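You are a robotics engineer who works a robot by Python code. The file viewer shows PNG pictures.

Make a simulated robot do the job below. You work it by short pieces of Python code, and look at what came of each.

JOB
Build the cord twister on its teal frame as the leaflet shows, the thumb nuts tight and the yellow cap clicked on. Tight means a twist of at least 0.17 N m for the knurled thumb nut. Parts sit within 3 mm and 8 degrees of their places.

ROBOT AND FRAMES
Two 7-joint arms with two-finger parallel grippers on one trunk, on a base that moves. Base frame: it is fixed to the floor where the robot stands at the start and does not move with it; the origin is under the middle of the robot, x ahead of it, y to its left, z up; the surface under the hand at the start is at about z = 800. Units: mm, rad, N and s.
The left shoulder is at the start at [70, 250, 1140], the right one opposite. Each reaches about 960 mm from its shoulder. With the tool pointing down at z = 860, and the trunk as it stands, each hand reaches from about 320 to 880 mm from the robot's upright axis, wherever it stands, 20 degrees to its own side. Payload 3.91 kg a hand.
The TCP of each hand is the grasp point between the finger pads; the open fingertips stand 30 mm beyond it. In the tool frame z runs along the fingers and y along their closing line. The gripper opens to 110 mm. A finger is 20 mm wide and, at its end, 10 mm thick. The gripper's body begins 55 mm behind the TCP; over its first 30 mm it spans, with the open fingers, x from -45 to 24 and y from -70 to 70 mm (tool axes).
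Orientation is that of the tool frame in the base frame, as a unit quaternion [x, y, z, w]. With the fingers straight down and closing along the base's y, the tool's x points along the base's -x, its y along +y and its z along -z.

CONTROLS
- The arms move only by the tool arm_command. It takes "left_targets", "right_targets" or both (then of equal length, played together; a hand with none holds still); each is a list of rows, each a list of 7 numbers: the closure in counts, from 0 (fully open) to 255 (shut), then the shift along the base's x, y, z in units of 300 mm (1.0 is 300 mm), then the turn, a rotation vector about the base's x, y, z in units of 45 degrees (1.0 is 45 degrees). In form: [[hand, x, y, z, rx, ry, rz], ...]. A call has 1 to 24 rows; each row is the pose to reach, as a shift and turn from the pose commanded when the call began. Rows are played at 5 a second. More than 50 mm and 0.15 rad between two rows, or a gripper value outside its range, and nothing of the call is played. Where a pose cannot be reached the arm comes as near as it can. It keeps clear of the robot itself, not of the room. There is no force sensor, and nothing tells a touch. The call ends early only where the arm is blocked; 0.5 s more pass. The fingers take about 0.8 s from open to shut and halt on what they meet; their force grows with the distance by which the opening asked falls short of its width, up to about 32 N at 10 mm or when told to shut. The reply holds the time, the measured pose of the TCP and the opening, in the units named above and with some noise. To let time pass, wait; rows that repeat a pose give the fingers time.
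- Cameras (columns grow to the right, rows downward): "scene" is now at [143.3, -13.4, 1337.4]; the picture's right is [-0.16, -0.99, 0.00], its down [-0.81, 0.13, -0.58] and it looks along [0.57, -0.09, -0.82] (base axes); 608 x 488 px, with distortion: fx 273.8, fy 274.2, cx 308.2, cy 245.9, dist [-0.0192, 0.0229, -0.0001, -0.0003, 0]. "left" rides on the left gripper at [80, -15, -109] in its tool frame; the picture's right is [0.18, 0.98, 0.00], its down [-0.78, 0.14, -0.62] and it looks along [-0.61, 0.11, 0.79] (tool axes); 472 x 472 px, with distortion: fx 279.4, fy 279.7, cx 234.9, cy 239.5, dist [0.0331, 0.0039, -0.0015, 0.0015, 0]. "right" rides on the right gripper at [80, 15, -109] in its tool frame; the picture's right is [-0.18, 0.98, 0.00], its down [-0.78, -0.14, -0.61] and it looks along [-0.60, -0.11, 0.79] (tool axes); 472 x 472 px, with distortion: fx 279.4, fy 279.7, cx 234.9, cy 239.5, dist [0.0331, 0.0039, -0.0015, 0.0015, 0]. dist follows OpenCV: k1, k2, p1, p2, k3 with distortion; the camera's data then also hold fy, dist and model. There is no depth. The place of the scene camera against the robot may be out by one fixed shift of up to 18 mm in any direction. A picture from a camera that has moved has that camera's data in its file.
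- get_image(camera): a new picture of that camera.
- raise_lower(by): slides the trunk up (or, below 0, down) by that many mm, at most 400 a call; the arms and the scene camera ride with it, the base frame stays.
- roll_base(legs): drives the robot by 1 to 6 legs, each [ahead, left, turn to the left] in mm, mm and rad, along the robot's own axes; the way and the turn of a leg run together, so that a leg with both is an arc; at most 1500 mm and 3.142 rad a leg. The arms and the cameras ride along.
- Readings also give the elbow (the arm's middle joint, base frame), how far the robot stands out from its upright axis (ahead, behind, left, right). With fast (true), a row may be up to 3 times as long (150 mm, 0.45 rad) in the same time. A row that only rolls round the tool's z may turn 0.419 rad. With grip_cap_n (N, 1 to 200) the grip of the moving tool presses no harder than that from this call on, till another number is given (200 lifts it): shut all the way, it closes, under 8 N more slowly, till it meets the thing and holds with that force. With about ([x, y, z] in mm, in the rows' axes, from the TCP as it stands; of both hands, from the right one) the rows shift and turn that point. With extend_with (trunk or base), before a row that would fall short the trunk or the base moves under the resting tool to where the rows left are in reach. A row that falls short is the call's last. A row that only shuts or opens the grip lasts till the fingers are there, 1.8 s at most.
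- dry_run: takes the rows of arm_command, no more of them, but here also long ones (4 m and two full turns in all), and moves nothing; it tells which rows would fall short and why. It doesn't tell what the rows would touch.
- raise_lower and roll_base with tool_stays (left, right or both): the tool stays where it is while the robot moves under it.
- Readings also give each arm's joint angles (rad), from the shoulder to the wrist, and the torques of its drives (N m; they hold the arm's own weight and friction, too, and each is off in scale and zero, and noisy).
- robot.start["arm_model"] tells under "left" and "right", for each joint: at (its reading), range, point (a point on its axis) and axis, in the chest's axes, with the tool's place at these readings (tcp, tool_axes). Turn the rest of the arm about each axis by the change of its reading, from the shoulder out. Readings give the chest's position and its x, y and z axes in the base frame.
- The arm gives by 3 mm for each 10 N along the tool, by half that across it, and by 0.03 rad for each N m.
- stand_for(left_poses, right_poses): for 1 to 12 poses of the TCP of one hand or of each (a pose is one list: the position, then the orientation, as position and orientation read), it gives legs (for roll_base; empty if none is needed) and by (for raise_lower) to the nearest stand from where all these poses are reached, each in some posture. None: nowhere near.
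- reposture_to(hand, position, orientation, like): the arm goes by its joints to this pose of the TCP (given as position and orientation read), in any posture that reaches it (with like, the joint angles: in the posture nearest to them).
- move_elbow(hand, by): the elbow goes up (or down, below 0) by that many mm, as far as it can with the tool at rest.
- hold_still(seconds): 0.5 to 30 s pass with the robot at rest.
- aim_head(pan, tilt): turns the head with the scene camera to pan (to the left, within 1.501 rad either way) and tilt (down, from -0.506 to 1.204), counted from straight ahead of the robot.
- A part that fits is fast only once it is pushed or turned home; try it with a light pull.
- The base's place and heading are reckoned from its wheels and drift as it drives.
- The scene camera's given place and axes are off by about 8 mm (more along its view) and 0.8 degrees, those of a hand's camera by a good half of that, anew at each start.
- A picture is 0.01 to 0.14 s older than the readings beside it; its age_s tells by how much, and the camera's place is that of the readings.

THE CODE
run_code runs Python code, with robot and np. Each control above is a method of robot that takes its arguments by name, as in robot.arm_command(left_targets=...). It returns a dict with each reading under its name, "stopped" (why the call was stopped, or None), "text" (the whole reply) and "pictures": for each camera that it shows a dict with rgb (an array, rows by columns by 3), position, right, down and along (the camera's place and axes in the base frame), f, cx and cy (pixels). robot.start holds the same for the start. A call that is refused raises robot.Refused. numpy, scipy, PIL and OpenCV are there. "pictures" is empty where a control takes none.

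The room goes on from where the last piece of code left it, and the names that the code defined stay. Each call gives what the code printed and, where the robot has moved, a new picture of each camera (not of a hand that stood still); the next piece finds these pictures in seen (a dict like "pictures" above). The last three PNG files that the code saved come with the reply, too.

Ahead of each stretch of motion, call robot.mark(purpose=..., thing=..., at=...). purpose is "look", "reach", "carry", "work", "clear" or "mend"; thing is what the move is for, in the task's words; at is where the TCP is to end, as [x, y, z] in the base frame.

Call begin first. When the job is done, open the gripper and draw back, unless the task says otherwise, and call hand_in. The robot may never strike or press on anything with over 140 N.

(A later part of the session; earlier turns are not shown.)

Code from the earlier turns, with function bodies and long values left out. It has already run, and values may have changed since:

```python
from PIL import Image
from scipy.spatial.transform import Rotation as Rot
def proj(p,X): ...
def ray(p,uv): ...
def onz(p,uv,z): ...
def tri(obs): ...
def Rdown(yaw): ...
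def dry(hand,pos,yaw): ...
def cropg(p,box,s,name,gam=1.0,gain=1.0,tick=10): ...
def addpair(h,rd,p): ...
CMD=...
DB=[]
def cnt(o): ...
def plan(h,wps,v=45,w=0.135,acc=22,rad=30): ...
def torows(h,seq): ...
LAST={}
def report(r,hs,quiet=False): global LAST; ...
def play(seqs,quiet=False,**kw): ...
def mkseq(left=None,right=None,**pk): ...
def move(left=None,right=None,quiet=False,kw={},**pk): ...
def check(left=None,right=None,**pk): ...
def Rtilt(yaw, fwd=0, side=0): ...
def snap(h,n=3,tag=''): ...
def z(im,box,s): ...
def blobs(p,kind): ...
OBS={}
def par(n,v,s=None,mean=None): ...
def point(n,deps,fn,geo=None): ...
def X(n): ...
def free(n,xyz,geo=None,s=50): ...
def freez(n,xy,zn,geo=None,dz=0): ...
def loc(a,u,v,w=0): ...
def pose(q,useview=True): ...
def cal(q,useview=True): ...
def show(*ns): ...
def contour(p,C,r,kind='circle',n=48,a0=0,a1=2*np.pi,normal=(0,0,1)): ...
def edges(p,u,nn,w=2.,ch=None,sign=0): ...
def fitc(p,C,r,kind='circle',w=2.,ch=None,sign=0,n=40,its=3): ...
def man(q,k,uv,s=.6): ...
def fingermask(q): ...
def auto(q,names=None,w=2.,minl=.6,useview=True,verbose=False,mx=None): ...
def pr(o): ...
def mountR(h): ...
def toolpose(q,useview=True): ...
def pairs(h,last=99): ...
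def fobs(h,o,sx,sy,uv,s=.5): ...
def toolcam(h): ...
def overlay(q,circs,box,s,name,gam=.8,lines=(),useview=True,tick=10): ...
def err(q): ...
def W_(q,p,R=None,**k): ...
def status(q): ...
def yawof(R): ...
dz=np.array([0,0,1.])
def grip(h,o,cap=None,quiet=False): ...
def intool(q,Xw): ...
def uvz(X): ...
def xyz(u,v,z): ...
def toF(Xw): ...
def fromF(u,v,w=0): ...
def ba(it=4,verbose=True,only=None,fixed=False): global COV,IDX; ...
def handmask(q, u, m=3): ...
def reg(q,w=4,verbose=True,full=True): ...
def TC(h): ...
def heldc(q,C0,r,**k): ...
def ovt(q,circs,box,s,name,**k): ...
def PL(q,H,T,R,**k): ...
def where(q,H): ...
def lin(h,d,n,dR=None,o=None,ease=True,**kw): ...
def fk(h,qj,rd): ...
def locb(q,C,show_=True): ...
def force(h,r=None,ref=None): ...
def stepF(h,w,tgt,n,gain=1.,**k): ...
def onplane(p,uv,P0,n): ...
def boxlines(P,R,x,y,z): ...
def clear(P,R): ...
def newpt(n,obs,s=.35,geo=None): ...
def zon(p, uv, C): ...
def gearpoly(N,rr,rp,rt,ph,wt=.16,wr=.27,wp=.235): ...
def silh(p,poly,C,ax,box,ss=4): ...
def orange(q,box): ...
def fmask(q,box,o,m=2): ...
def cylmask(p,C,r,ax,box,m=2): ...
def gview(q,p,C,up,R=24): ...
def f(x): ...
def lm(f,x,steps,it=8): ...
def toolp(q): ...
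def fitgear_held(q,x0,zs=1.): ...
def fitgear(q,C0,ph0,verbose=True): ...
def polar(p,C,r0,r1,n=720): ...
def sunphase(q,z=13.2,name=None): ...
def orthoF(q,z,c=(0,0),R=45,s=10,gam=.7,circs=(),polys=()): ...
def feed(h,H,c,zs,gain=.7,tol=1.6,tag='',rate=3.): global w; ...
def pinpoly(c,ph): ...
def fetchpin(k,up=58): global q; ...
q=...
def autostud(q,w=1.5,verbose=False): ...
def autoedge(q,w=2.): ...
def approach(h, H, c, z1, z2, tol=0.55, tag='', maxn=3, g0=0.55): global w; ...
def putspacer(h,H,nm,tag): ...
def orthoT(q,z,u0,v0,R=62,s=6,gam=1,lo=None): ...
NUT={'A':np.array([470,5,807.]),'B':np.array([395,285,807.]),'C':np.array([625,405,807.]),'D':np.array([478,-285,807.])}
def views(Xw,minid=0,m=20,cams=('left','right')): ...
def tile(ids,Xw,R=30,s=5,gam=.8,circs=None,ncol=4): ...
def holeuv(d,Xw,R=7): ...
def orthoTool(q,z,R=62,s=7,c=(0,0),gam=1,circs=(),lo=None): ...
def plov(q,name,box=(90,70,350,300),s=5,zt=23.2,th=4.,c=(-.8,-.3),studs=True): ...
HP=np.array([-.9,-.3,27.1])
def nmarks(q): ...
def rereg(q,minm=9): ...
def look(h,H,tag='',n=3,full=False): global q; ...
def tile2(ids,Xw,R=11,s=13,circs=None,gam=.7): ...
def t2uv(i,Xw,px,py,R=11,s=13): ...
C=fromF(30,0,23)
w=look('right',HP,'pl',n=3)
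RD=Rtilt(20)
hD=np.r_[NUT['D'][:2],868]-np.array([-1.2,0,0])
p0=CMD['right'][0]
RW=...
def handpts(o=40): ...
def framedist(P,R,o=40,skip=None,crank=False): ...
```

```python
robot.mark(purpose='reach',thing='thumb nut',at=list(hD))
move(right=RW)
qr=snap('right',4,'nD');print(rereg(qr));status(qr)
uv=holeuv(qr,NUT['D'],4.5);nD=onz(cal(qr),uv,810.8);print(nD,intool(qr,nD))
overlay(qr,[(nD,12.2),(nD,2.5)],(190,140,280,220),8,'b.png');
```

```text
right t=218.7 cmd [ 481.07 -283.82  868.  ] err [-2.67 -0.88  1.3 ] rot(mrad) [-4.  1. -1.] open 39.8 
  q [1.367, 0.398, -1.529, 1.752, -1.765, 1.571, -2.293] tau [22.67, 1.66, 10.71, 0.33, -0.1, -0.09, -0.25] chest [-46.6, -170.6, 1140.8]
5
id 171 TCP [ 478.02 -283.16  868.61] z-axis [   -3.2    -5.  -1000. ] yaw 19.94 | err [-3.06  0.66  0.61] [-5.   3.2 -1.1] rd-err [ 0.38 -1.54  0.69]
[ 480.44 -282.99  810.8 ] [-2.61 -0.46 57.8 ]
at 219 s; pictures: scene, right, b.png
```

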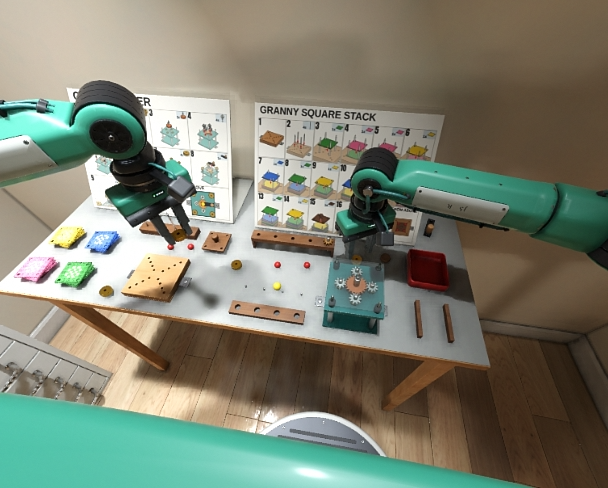

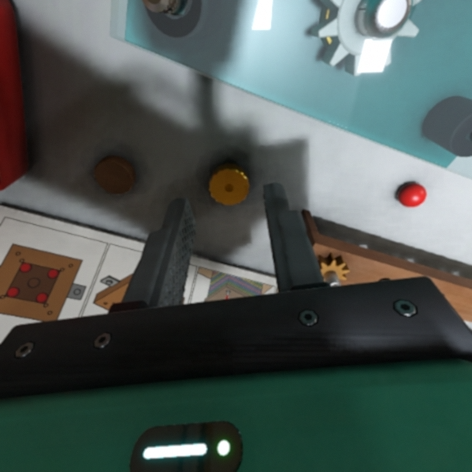

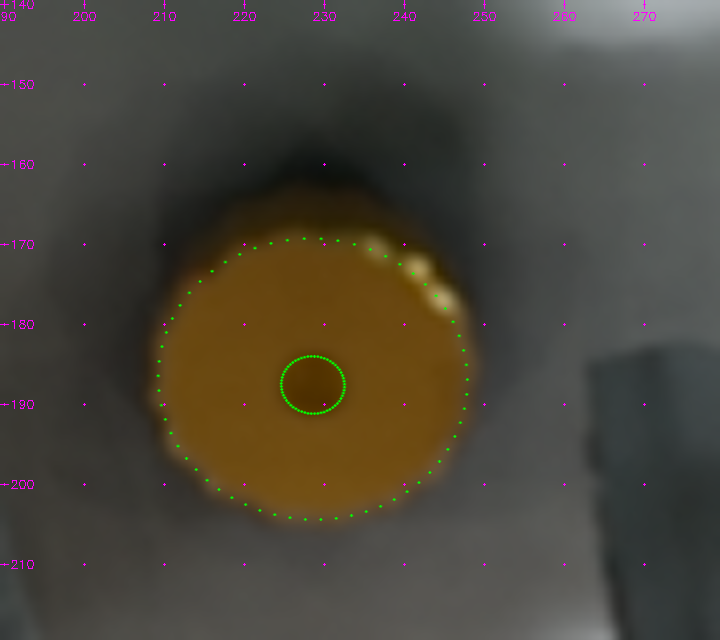

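```python
def nutin(h,Xw,tag='',n=3):
    q_=snap(h,n,tag);uv=holeuv(q_,Xw,4.5);a=onz(cal(q_),uv,810.8);uv=holeuv(q_,a,4.);a=onz(cal(q_),uv,810.8);t=intool(q_,a);print(tag,q_['id'],'nut',a,'in tool',t,'err',err(q_)[0]);return q_,t
P,R=toolpose(qr);lin('right',R.apply([-1.8,-.1,0])*[1,1,0]-35.5*dz,6,o=36)
qr,t=nutin('right',nD,'nD2')
```

```text
right t=220.5 cmd [ 482.8 -283.3  832.5] err [-2.9 -1.6  2.3] rot(mrad) [ 0.  0. -3.] open 35.5 
  q [1.323, 0.394, -1.56, 1.726, -1.813, 1.522, -2.309] tau [22.1, 2.12, 11.39, 1.38, -0.16, -0.09, -0.15] chest [-46.6, -170.6, 1140.8]
nD2 172 nut [ 480.5  -284.29  810.8 ] in tool [-0.76  0.1  24.  ] err [-2.96 -1.33  2.3 ]
at 221 s; pictures: scene, right
```

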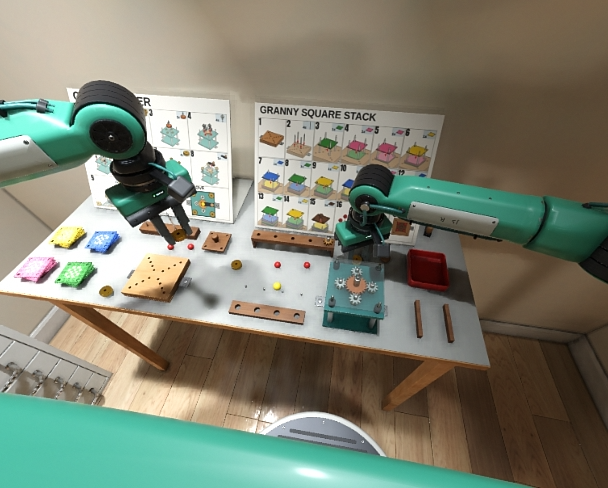

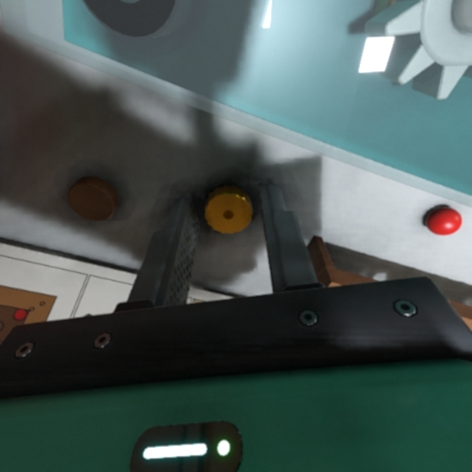

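```python
P,R=toolpose(qr);p=CMD['right'][0]+R.apply([-.5,0,0])*[1,1,0]-1.2*dz
play({'right':[(p,CMD['right'][1],31.),(p,CMD['right'][1],12.),(p,CMD['right'][1],12.)]},grip_cap_n=200)
qr=snap('right',4,'nD3');print(err(qr)[0],intool(qr,nD))
def nutfit(q,y0,z0=22.5):
    # hole centre on the ray; depth from the known lateral place between the pads is weak, so use the nut's size
    tp=toolp(q);uv=holeuv(tp,np.array([0,y0,z0]),4.);c,v=ray(tp,uv);out=[]
    for z in (z0-1.5,z0,z0+1.5): out.append((c+v*(z-c[2])/v[2]).round(2))
    return out
print(nutfit(qr,-.3));print(nutfit(DB[158],0,22.2))
o=nutfit(qr,-.3,22.7)[1]
Image.fromarray(orthoTool(qr,22.7,R=20,s=16,gam=.7,circs=[(o[0],o[1],2.5),(o[0],o[1],12.3)])).save('b.png')
```

```text
right t=221.4 cmd [ 483.27 -283.13  831.3 ] err [-1.97 -0.57  2.5 ] rot(mrad) [ 0.  0. -3.] open 23.1 
  q [1.323, 0.393, -1.56, 1.723, -1.812, 1.522, -2.313] tau [22.32, 0.75, 9.98, 1.06, -0.36, -0.23, -0.21] chest [-46.9, -170.6, 1140.8]
[-2.55 -1.19  2.74] [-0.25  1.33 23.24]
[array([ 0.83,  0.06, 21.  ]), array([-0.11, -0.16, 22.5 ]), array([-1.06, -0.37, 24.  ])]
[array([ 0.46, -0.29, 20.7 ]), array([-0.44, -0.15, 22.2 ]), array([-1.35, -0.  , 23.7 ])]
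at 221 s; pictures: scene, right, b.png
```

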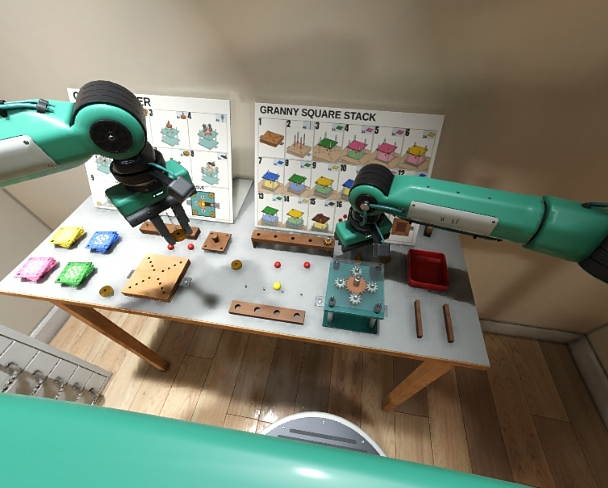

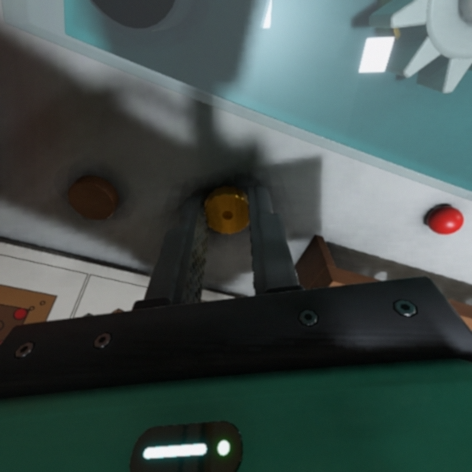

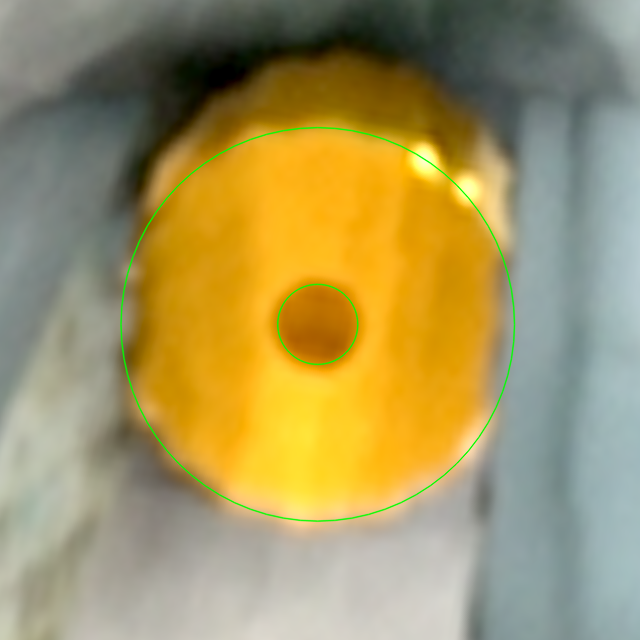

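```python
HD=np.array([-.5,-.25,35.1]);STUD={'FL':(42,42),'FR':(42,-42),'NL':(-42,42),'NR':(-42,-42)}
def dryspin(h,nm,y0,y1):
    P=fromF(*STUD[nm],60);seq=[(CMD[h][0]+[0,0,1]*np.array(150 if h=='right' else 0),CMD[h][1],12.),(P+50*dz,Rtilt(y0),12.)]+[(P,Rtilt(y),12.) for y in np.linspace(y0,y1,20)]
    r=robot.dry_run(**{h+'_targets':torows(h,seq)});print(h,nm,y0,y1,r['text'][:300])
for nm in ('FR','NR'): dryspin('right',nm,55,-250)
print(robot.start['arm_model']['right'][6] if isinstance(robot.start['arm_model']['right'],list) else robot.start['arm_model']['right'])
```

```text
right FR 55 -250 right hand would fall short: row 17, 18, 19, 20, 21, 22 (row 17: joint 7 at its end (1 is at the shoulder); short by 0.0 mm and 2.094 rad; another posture of the arm reaches the last pose; with extend_with the robot looks for a place from which the rows are in reach)
right NR 55 -250 right hand would fall short: row 17, 18, 19, 20, 21, 22 (row 17: joint 7 at its end (1 is at the shoulder); short by 0.0 mm and 1.85 rad; another posture of the arm reaches the last pose; with extend_with the robot looks for a place from which the rows are in reach)
{'at': [1.60448, 0.61523, -1.10811, 1.97624, -1.34321, 1.99858, -1.72456], 'range': [[-1.15192, 2.96706], [-0.40143, 2.56563], [-2.56563, 2.56563], [0.03491, 2.51327], [-2.86234, 2.86234], [-2.00713, 2.00713], [-3.00197, 3.00197]], 'point': [[65.7, -174.9, 0.5], [65.7, -250.5, 0.5], [163.6, -319.7, 4.1], [402.1, -466.7, 21.9], [437.3, -365.1, 75.4], [471.7, -138.9, 180.1], [472.1, -138.9, 125.1]], 'axis': [[0.0, -1.0, -0.0004], [0.0374, 0.0004, -0.9993], [0.8161, -0.5771, 0.0303], [-0.2909, -0.3649, 0.8844], [0.1369, 0.899, 0.416], [-0.9881, 0.1536, -0.0066], [0.0067, 0.0002, -1.0]], 'slides': [False, False, False, False, False, False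, False], 'tcp': [473.0, -138.9, -9.9], 'tool_axes': [[-1.0, 0.0003, -0.0067], [0.0003, 1.0, 0.0002], [0.0067, 0.0002, -1.0]]}
at 221 s; pictures: scene
```

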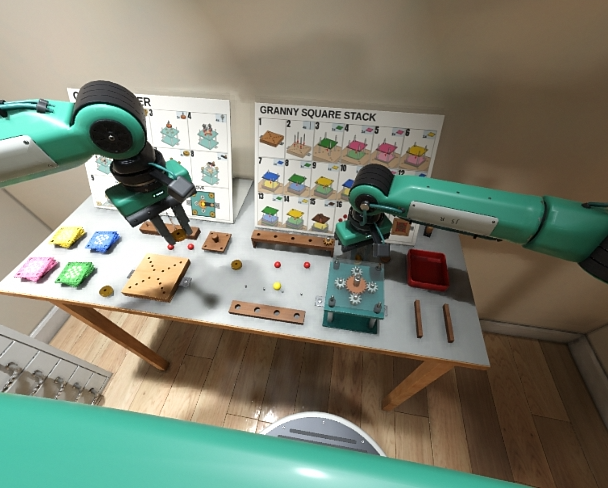

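```python
def dryspin(h,nm,y0,y1,yc):
    P=fromF(*STUD[nm],60);p0=CMD[h][0];row=lambda p,y:[cnt(12.)]+((p-p0)/300).tolist()+[0,0,(y-yc)/45]
    rows=[row(p0+150*dz*(h=='right'),yc),row(P+50*dz,y0)]+[row(P,y) for y in np.linspace(y0,y1,20)]
    r=robot.dry_run(**{h+'_targets':rows});print(h,nm,y0,y1,r['text'][:300])
for nm in ('FR','NR'): dryspin('right',nm,62,-265,20)
for nm in ('FR','NR','FL','NL'): dryspin('left',nm,45,-275,45)
```

```text
right FR 62 -265 every row is in reach
right NR 62 -265 every row is in reach
left FR 45 -275 left hand would fall short: row 2, 3, 4, 5, 6, 7, 8, 9, 10, 11, 12, 13, 14, 15, 16, 17, 18, 19, 20, 21, 22 (row 2: the arm would meet the other arm; short by 78.0 mm and 0.0 rad; the last pose is in reach with the trunk moved by -150.0 mm; with extend_with the robot looks for a place from which the 
left NR 45 -275 every row is in reach
left FL 45 -275 left hand would fall short: row 3, 4, 5, 6, 7, 8, 9, 10, 11, 12, 13, 14, 15, 16, 17, 18, 19, 20, 21, 22 (row 3: the arm would meet the other arm; short by 48.0 mm and 0.0 rad; the last pose is in reach with the trunk moved by -100.0 mm; with extend_with the robot looks for a place from which the row
left NL 45 -275 every row is in reach
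at 221 s; pictures: scene
```

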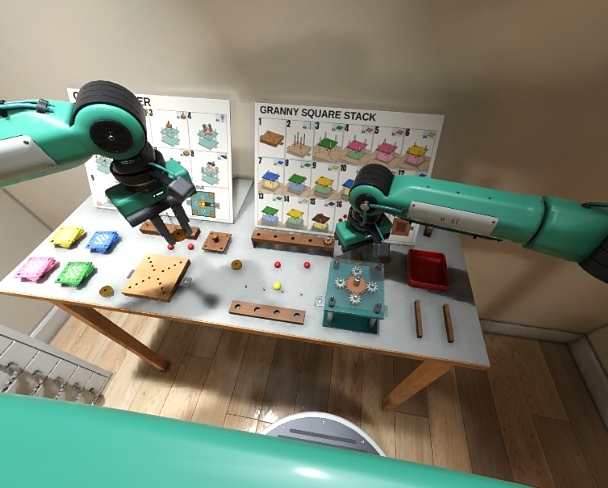

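```python
RN=Rtilt(58);tg=fromF(42,-42,39)-RN.apply(HD)-np.array([-1.3,-.2,.8]);p0=CMD['right'][0]
RW=[dict(p=p0+50*dz,v=160),dict(p=np.r_[p0[:2]+[-5,-2],935],R=Rtilt(30)),dict(p=np.r_[(p0[:2]+tg[:2])/2,tg[2]+14],R=Rtilt(46)),dict(p=tg+[8,2,7],R=RN),dict(p=tg,R=RN,v=30)]
print([framedist(s[0],s[1],24) for s in mkseq(None,RW)['right']]);r=check(right=RW)
if 'every row' in r['text']:
    robot.mark(purpose='carry',thing='thumb nut',at=list(tg))
    move(right=RW);w=look('right',HD,'nut',n=4)
def nutov(q,nm,H,name='a.png',s=6,R=85):
    P,Rr=toolpose(q);a,b=STUD[nm];uv=proj(cal(q),P+Rr.apply(H)).astype(int)
    ls=[[fromF(55*x,55*y,0) for x,y in((1,1),(1,-1),(-1,-1),(-1,1),(1,1))]]+[[fromF(*STUD[k],15),fromF(*STUD[k],31)] for k in STUD]+[[fromF(0,0,20),fromF(0,0,52)]]
    overlay(q,[(P+Rr.apply(H-[0,0,12]),2.5),(P+Rr.apply(H-[0,0,12]),12.3),(P+Rr.apply(H),2.5),(fromF(a,b,31),2.5),(fromF(a,b,15),6)],(max(uv[0]-R,0),max(uv[1]-R-20,0),uv[0]+R,uv[1]+R-35),s,name,gam=.6,lines=ls,tick=0)
nutov(q,'FR',HD)
```

```text
[('plate', 16.4), ('FL', 22.7), ('plate', 40.6), ('plate', 35.3), ('plate', 30.1), ('FR', 25.0), ('FR', 19.0), ('FR', 15.1), ('FR', 9.3)]
9 rows: every row is in reach
right t=223.7 cmd [ 398.65 -307.58  949.28] err [-2.95 -0.02  3.02] rot(mrad) [ 3. -1.  1.] open 23.1 
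  q [1.471, 0.525, -1.457, 2.061, -1.62, 1.665, -2.782] tau [19.95, 1.48, 9.99, -1.28, -0.02, -0.01, -0.19] chest [-46.8, -170.9, 1140.8]
nut id 174 in F [ 40.31 -41.83  40.02] tilt [1. 0.] yaw 58.0 err [-2.98  0.24  1.82] marks 17 open 23.1 tau [19.95, 1.48, 9.99, -1.28, -0.02, -0.01, -0.19]
at 224 s; pictures: scene, right, a.png
```

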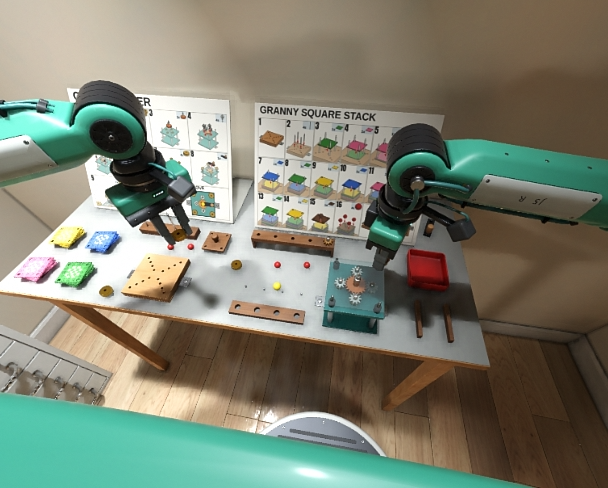

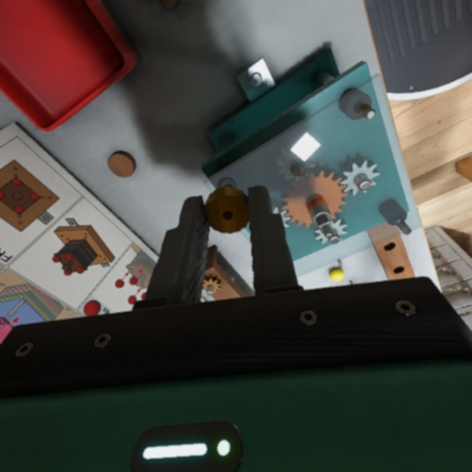

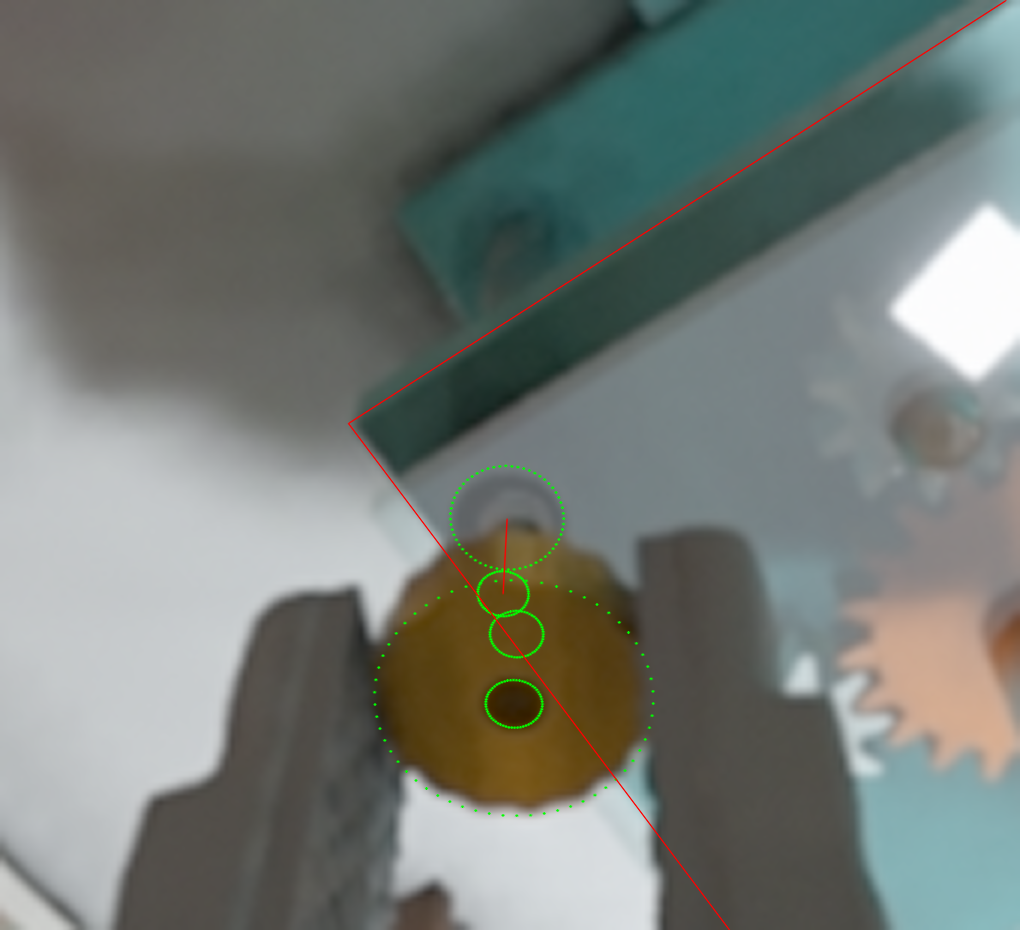

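```python
def frov(q,name='a.png',box=None,s=5,gam=.6):
    p=cal(q);pts=proj(p,np.array([fromF(58*x,58*y,z) for x in(1,-1) for y in (1,-1) for z in (-5,30)]))
    if box is None: box=tuple(int(np.clip(a,0,471)) for a in(pts[:,0].min(),pts[:,1].min(),pts[:,0].max(),min(pts[:,1].max(),310)))
    s=min(s,int(1300/max(box[2]-box[0],box[3]-box[1])))
    ls=[[fromF(55*x,55*y,0) for x,y in((1,1),(1,-1),(-1,-1),(-1,1),(1,1))]]+[[fromF(*STUD[k],15),fromF(*STUD[k],31)] for k in STUD]+[[fromF(0,0,20),fromF(0,0,52)]]
    overlay(q,[(fromF(*STUD[k],31),2.5) for k in STUD],box,s,name,gam=gam,lines=ls,tick=0);print(box,s,[k[1] for k in OBS if k[0]==q['id']])
frov(q)
```

```text
(187, 50, 438, 298) 5 ['yb', 'eF-50', 'eL-20', 'eL-7', 'eL7', 'eL20', 'eL33', 'eN-50', 'eN-33', 'eN-20', 'eN-7', 'eN7', 'eN20', 'eN33', 'eN50', 'tNL23', 'tNL27']
at 224 s; pictures: a.png
```

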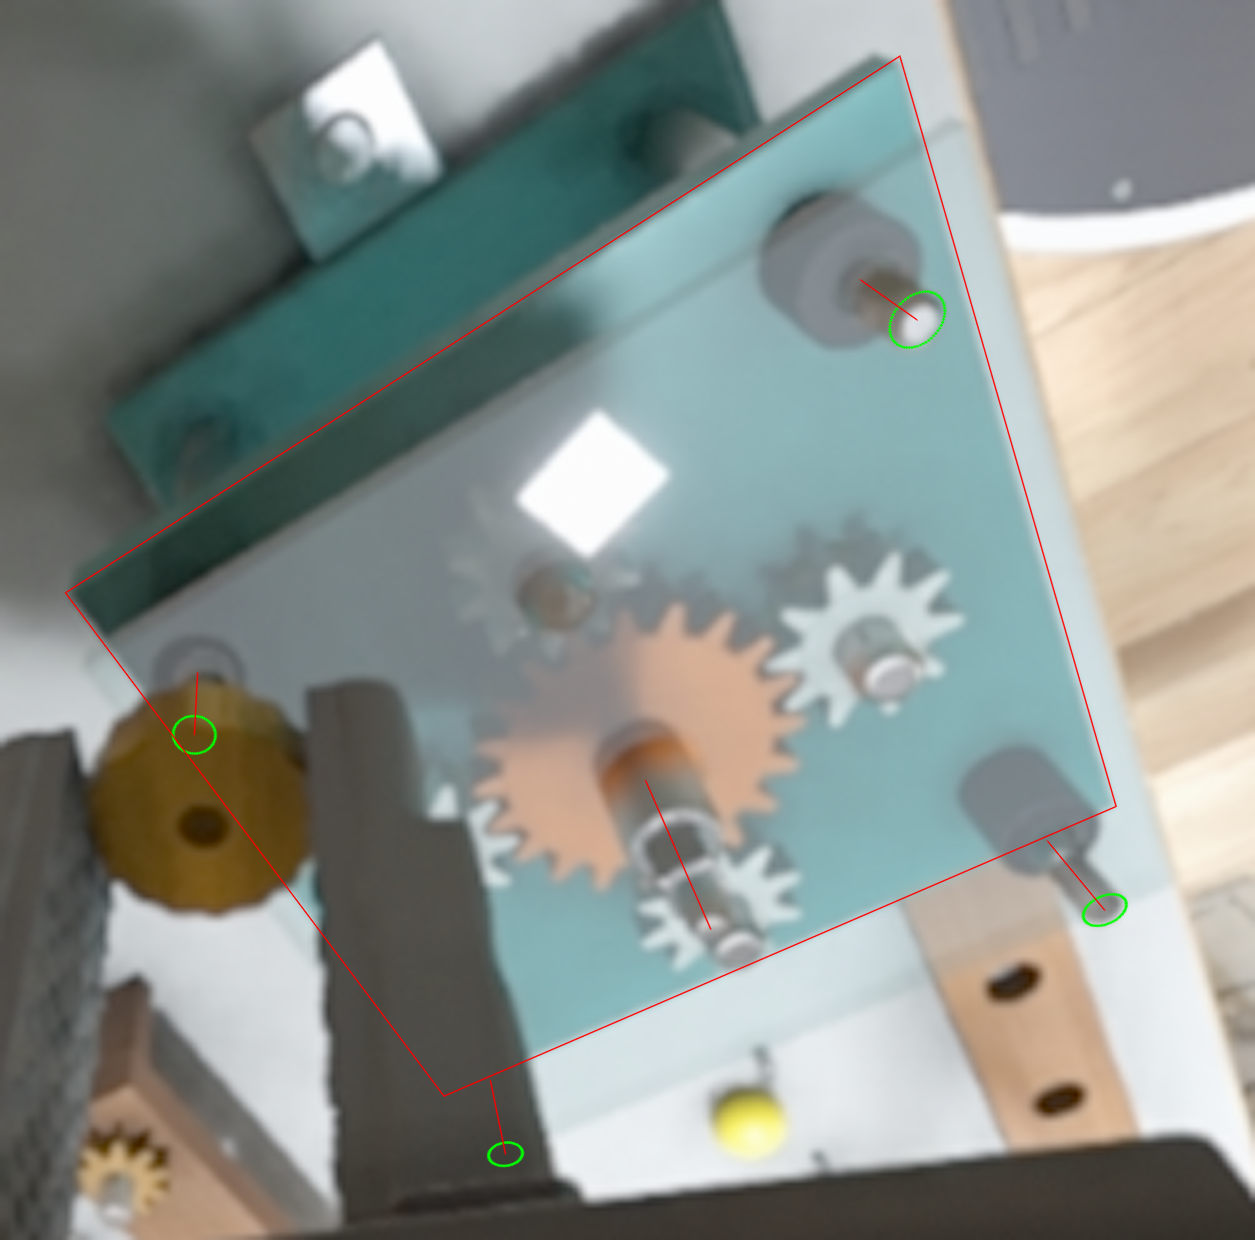

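```python
c=STUD['FR']
ok=approach('right',HD,c,35,32.5,tol=.5,tag='nut',g0=.6)
print(ok)
if ok: ok=feed('right',HD,c,[30,28],gain=.6,tag='nut',rate=1.5,tol=1.2)
nutov(q,'FR',HD)
```

```text
nut id 175 in F [ 42.35 -42.44  35.72] tilt [-1.  1.] yaw 58.0 err [-1.99 -0.45  2.54] marks 18 open 23.1 tau [19.33, 1.89, 9.48, 0.51, -0.33, -0.18, -0.31]
nut id 176 in F [ 42.83 -41.6   34.36] tilt [1. 1.] yaw 58.0 err [-1.23 -0.05  2.38] marks 18 open 23.1 tau [19.03, 2.0, 10.2, -0.78, -0.24, -0.13, -0.29]
nut id 177 in F [ 42.09 -42.27  33.49] tilt [1. 1.] yaw 58.0 err [-1.45 -0.4   2.71] marks 15 open 23.1 tau [20.51, 2.05, 10.1, -0.29, -0.25, 0.0, -0.18]
True
nut id 178 in F [ 41.46 -42.42  29.86] tilt [2. 2.] yaw 58.0 err [-2.11 -0.67  2.57] marks 17 open 23.1 tau [19.11, 1.68, 9.47, -0.25, 0.06, 0.2, -0.19]
nut id 179 in F [ 42.26 -42.1   27.54] tilt [ 1. -0.] yaw 58.0 err [-1.6  -0.59  2.11] marks 15 open 23.1 tau [20.19, 2.59, 10.31, 0.23, -0.39, 0.12, -0.18]
at 228 s; pictures: scene, right, a.png
```

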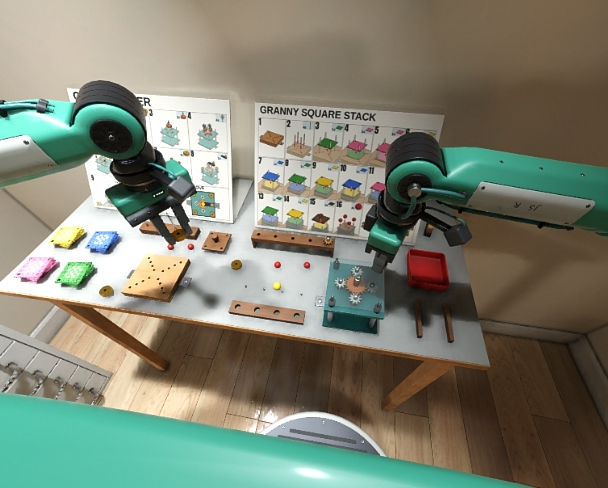

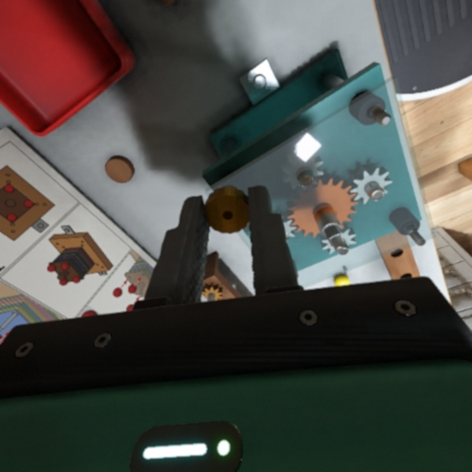

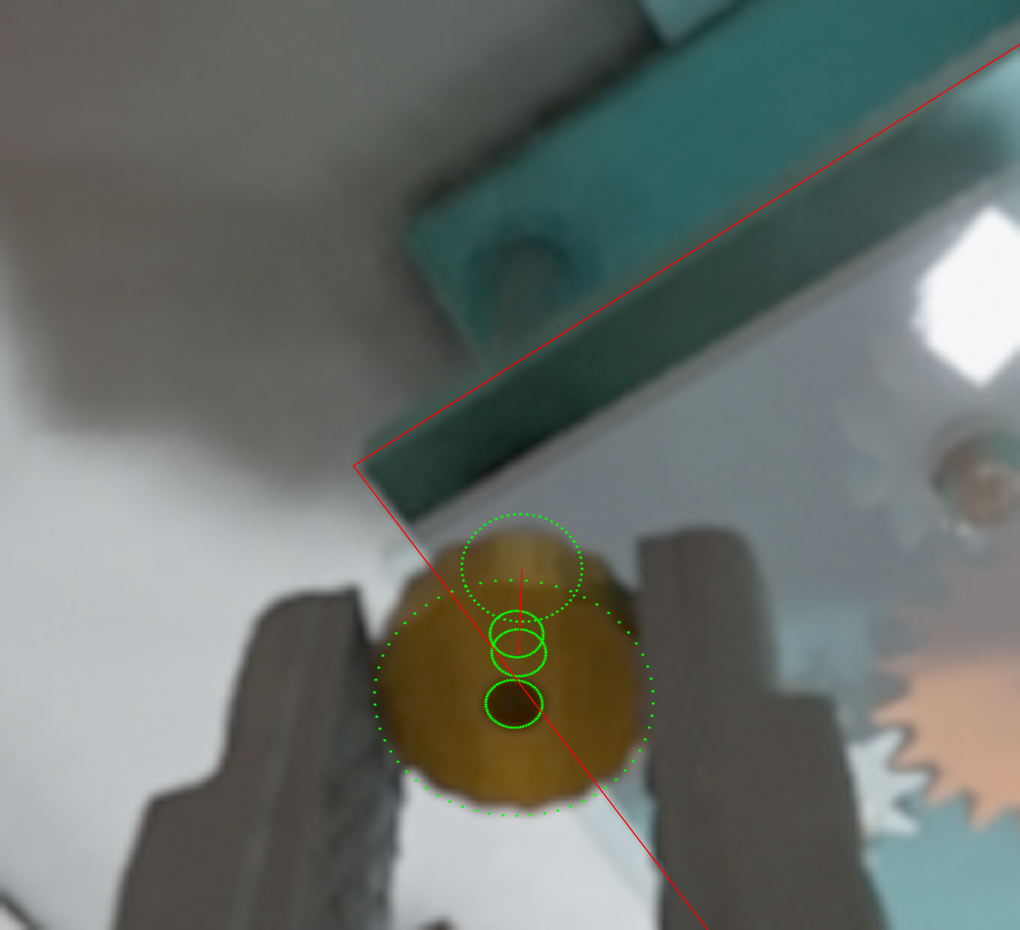

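```python
def taus(h,n=6):
    T=[];Pz=[]
    for i in range(n):
        r=robot.get_image(camera=h)
        if h+'_joint torques' not in r: return None
        T.append(r[h+'_joint torques']);Pz.append(r[h+'_position'])
    return np.mean(T,0).round(3),np.std(T,0).round(3),np.mean(Pz,0).round(2)
print(taus('right'))
for z_ in (25.3,23.3,21.5):
    t0=LAST['right_joint torques'];ok=feed('right',HD,c,[z_],gain=.5,tag='nut',rate=1.2,tol=1.0)
    if not ok or LAST['right_joint torques'][0]+LAST['right_joint torques'][2]<27.3: break
nutov(q,'FR',HD)
```

```text
None
nut id 180 in F [ 42.14 -41.64  24.5 ] tilt [-3. -1.] yaw 58.0 err [-1.4  -0.16  1.31] marks 15 open 23.2 tau [20.34, 2.1, 10.86, -1.81, -0.79, -0.31, -0.22]
nut id 181 in F [ 41.98 -41.75  24.32] tilt [-2. -1.] yaw 58.0 err [-1.51 -0.08  2.33] marks 16 open 23.1 tau [18.99, 2.72, 9.42, -0.28, -0.5, -0.14, -0.31]
held up by 1.0
at 229 s; pictures: scene, right, a.png
```

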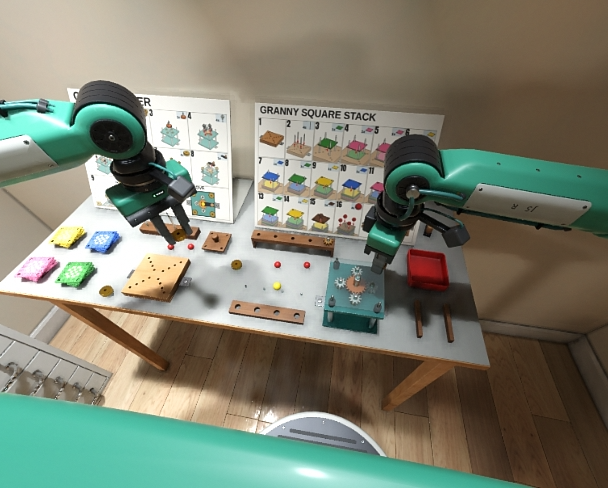

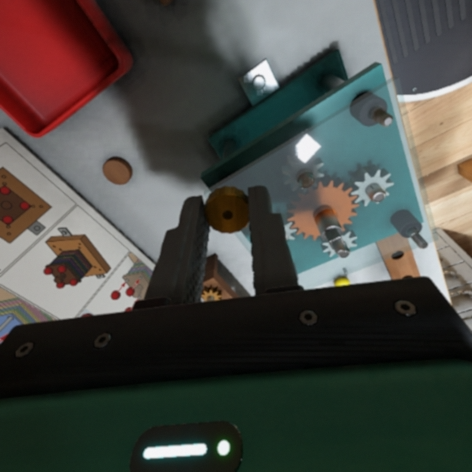

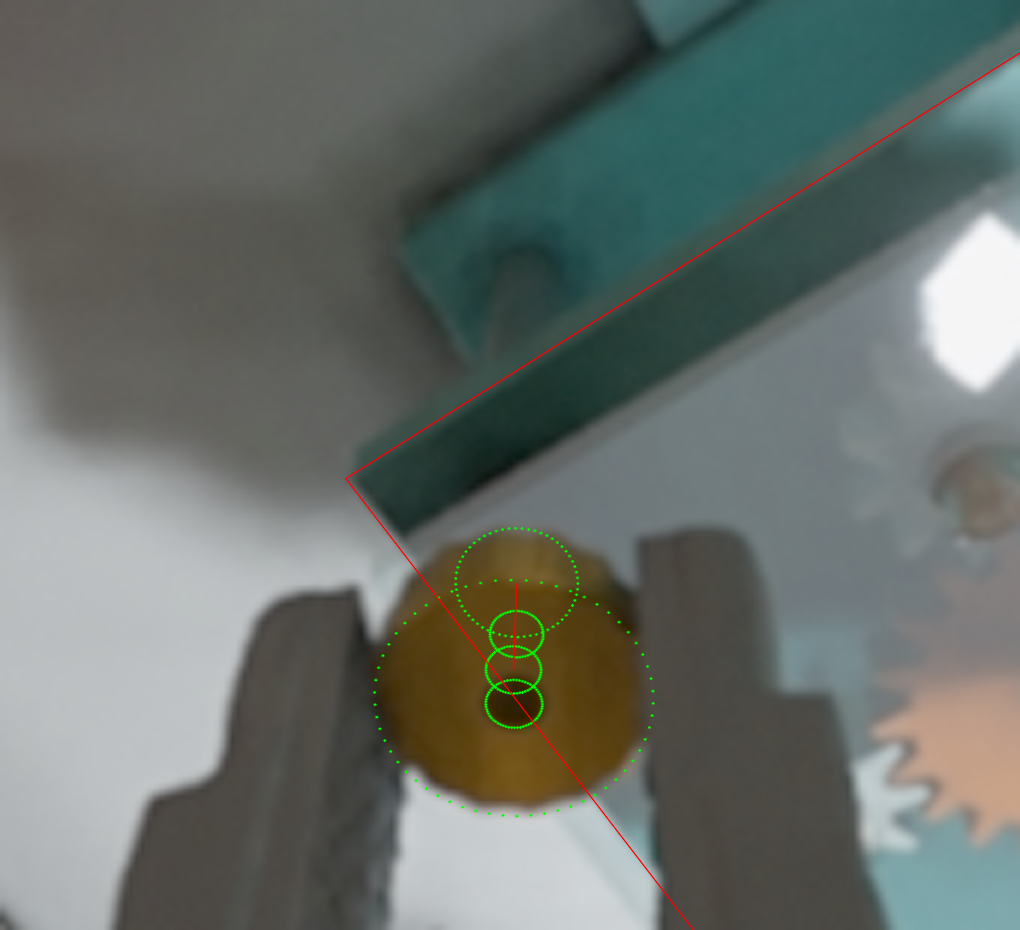

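```python
stepF('right',w,[42,-42,w[2]-1.6],2,gain=.3);w=look('right',HD,'nut',n=4)
```

```text
nut id 182 in F [ 42.04 -41.85  24.27] tilt [-2.  1.] yaw 58.0 err [-1.45 -0.18  3.88] marks 15 open 23.1 tau [18.52, 4.46, 8.93, -0.23, -0.52, 0.56, -0.35]
at 230 s; pictures: scene
```

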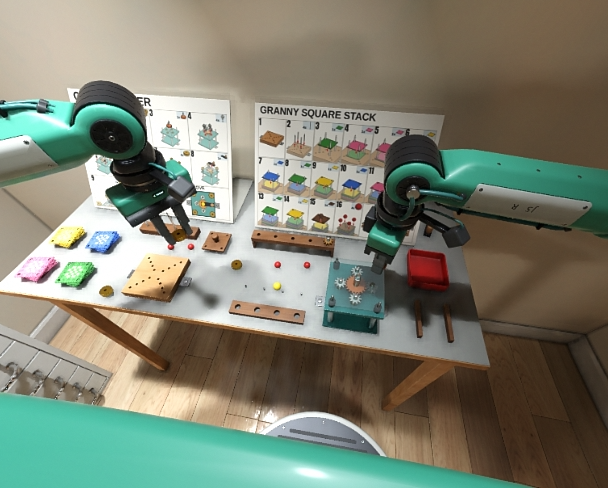

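```python
def spin(h,H,deg,dzz=0.,step=.36,dxy=(0,0),o=None,**kw):
    p0,R0,o0=CMD[h];o=o0 if o is None else o;a=np.radians(deg);n=max(1,int(np.ceil(abs(a)/step)));Hx=np.array([H[0],H[1],0.]);rows=[]
    for t in np.arange(1,n+1)/n:
        R=Rot.from_rotvec([0,0,a*t])*R0;p=p0+R0.apply(Hx)-R.apply(Hx)+np.array([dxy[0],dxy[1],dzz])*t
        rows.append([cnt(o)]+((p-p0)/300).tolist()+[0,0,a*t/(np.pi/4)])
    try: r=robot.arm_command(**{h+'_targets':rows},**kw)
    except robot.Refused as e:
        print('refused:',e);r=robot.arm_command(**{h+'_targets':rows},fast=True,**kw)
    if r['stopped'] or 'short' in r['text']: print(r['text']);report(r,[h]);print('!!! CMD not updated');return r
    CMD[h]=[p,R,o];report(r,[h]);return r
robot.mark(purpose='work',thing='thumb nut',at=list(CMD['right'][0]-3*dz))
r=spin('right',HD,-90,-.3,step=.27);w=look('right',HD,'turn',n=4);nutov(q,'FR',HD)
```

```text
right t=231.1 cmd [ 399.12 -306.72  931.17] err [-1.82 -0.38  3.93] rot(mrad) [1. 2. 4.] open 23.1 
  q [1.417, 0.524, -1.438, 2.053, -1.662, 1.679, -1.225] tau [17.13, 1.14, 8.68, -0.79, -0.58, -0.06, -0.04] chest [-48.8, -169.2, 1138.5]
turn id 183 in F [ 40.98 -42.19  24.67] tilt [-5.  3.] yaw -31.8 err [-2.45 -0.41  4.59] marks 14 open 23.1 tau [17.13, 1.14, 8.68, -0.79, -0.58, -0.06, -0.04]
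at 231 s; pictures: scene, right, a.png
```

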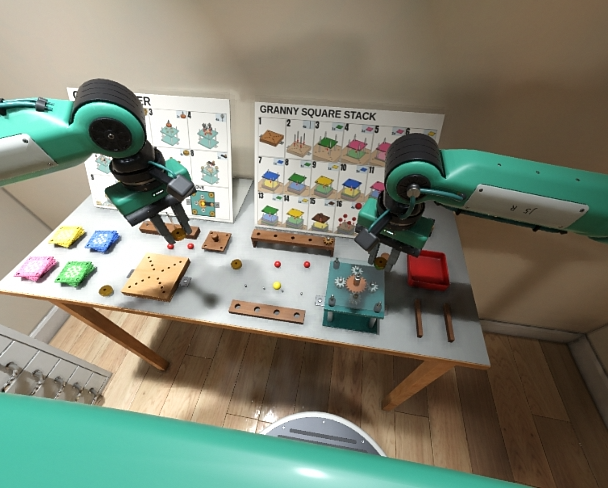

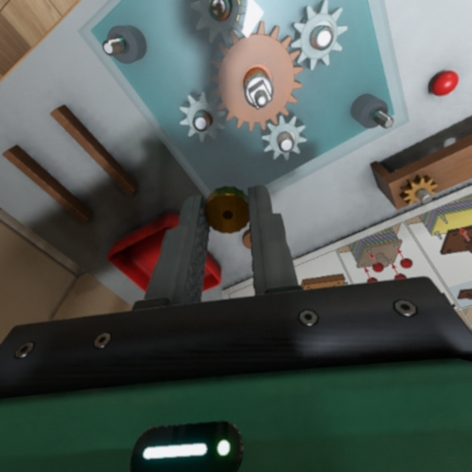

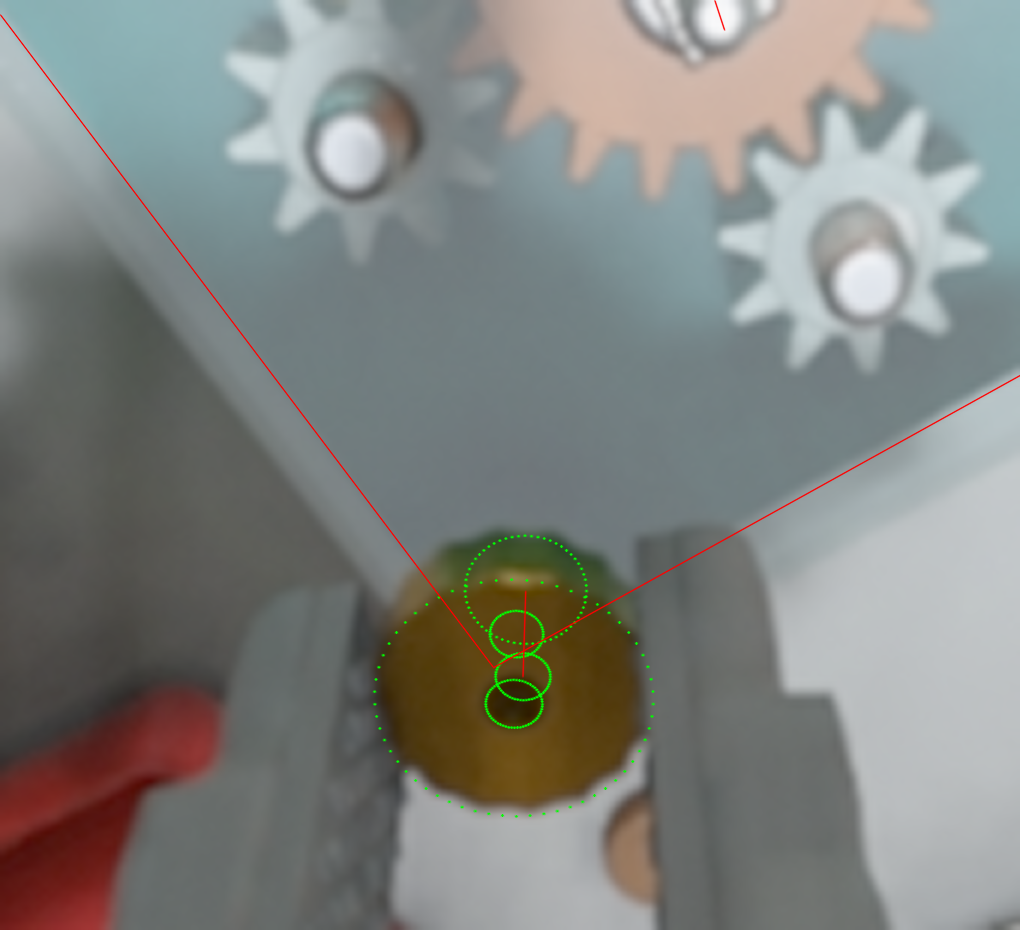

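```python
r=spin('right',HD,-115,0,step=.36);w=look('right',HD,'turn',n=3)
if LAST['right_joint torques'][6]<.12:
    r=spin('right',HD,-115,-.2,step=.36);w=look('right',HD,'turn',n=3)
nutov(q,'FR',HD)
```

```text
right t=233.0 cmd [ 399.97 -307.14  931.17] err [-3.07  0.04  3.63] rot(mrad) [ 1. -2.  2.] open 23.1 
  q [1.346, 0.513, -1.36, 2.056, -1.703, 1.745, 0.775] tau [18.61, 2.18, 9.11, -1.9, -1.1, -0.27, -0.16] chest [-48.9, -169.1, 1138.5]
turn id 184 in F [ 42.43 -42.31  25.06] tilt [4. 2.] yaw -146.8 err [-1.35 -0.73  4.97] marks 13 open 23.1 tau [18.61, 2.18, 9.11, -1.9, -1.1, -0.27, -0.16]
right t=234.7 cmd [ 399.23 -307.73  930.97] err [-1.93  0.43  4.13] rot(mrad) [ 1.  2. -1.] open 23.1 
  q [1.332, 0.51, -1.34, 2.054, -1.709, 1.763, 2.782] tau [18.15, 2.14, 8.54, -0.44, -0.38, -0.02, -0.11] chest [-48.8, -170.0, 1137.2]
turn id 185 in F [ 42.25 -42.6   24.1 ] tilt [-2.  2.] yaw 98.1 err [-1.35 -0.98  4.21] marks 10 open 23.1 tau [18.15, 2.14, 8.54, -0.44, -0.38, -0.02, -0.11]
at 235 s; pictures: scene, right, a.png
```

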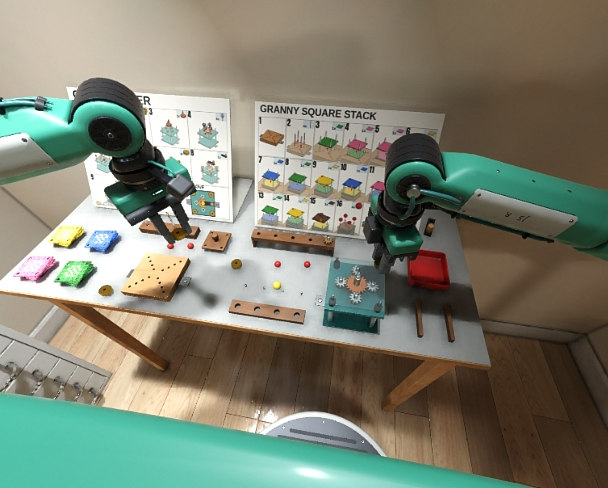

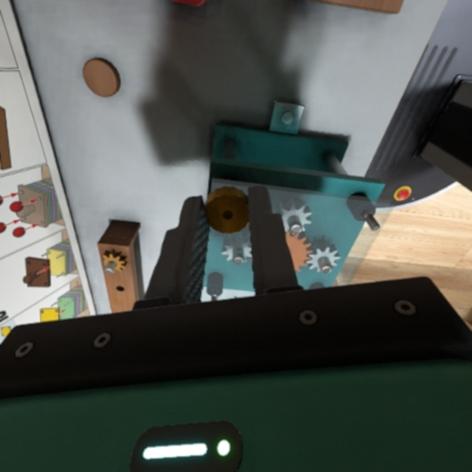

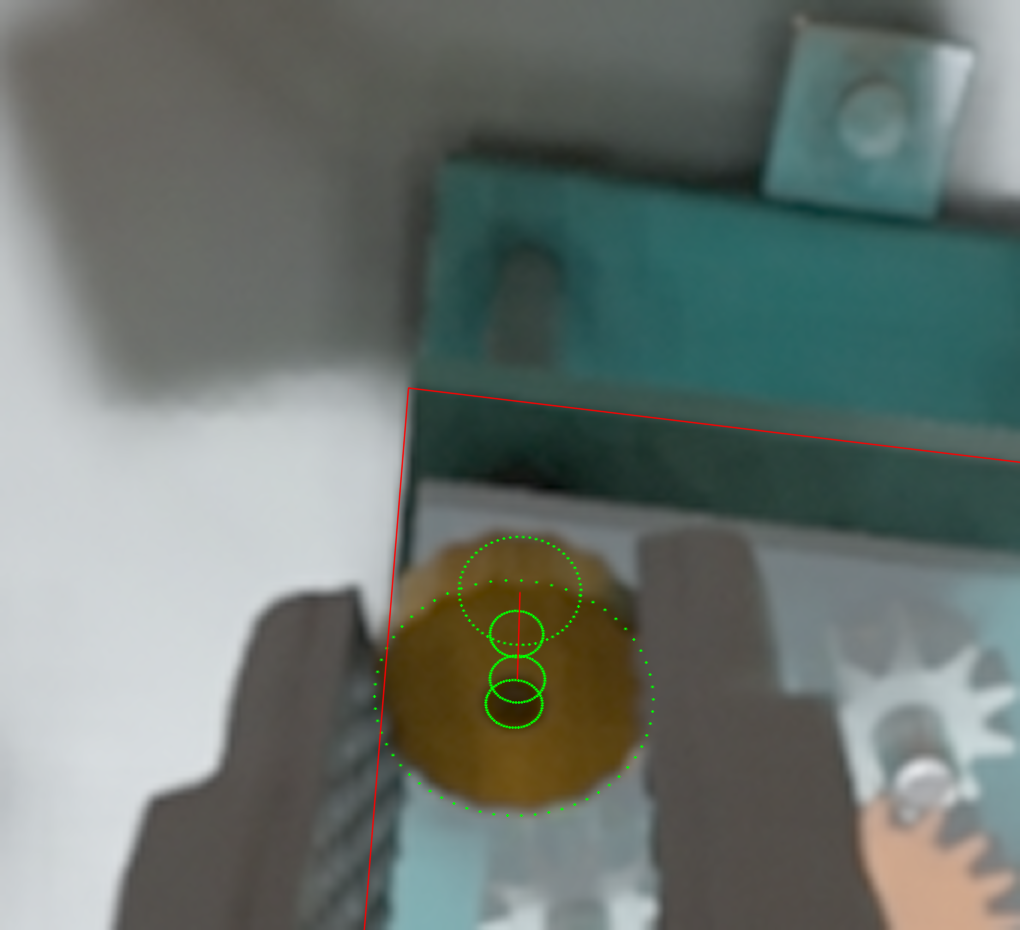

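```python
grip('right',33,quiet=True)
r=spin('right',HD,320,0,step=.41);w=look('right',HD,'back',n=5)
def nuttop(q,nm,z0=36):
    a,b=STUD[nm];p=cal(q);uv=holeuv(q,fromF(a,b,z0),4.)
    c_,v=ray(p,uv);A=np.c_[v,-dz];t=np.linalg.lstsq(A,fromF(a,b,0)-c_,rcond=None)[0];Xn=c_+v*t[0]
    return toF(Xn),intool(q,Xn)
print(nuttop(q,'FR'));print(nuttop(DB[182],'FR'),nuttop(DB[181],'FR'));nutov(q,'FR',HD)
```

```text
right t=238.4 cmd [ 398.93 -307.49  930.97] err [-1.23 -0.31  1.43] rot(mrad) [-1.  2.  3.] open 33.3 
  q [1.478, 0.529, -1.511, 2.053, -1.641, 1.62, -2.793] tau [20.69, 2.01, 10.43, -0.72, -0.24, 0.09, -0.25] chest [-47.7, -170.2, 1140.7]
back id 186 in F [ 43.11 -42.48  21.99] tilt [-0. -2.] yaw 58.0 err [-0.56 -0.89  2.1 ] marks 15 open 33.3 tau [20.69, 2.01, 10.43, -0.72, -0.24, 0.09, -0.25]
(array([ 42.03, -42.02,  36.04]), array([-0.49,  0.91, 21.05]))
(array([ 41.94, -41.96,  36.12]), array([-0.36, -0.17, 23.25])) (array([ 41.82, -41.88,  36.26]), array([-0.3 , -0.15, 23.16]))
at 238 s; pictures: scene, right, a.png
```

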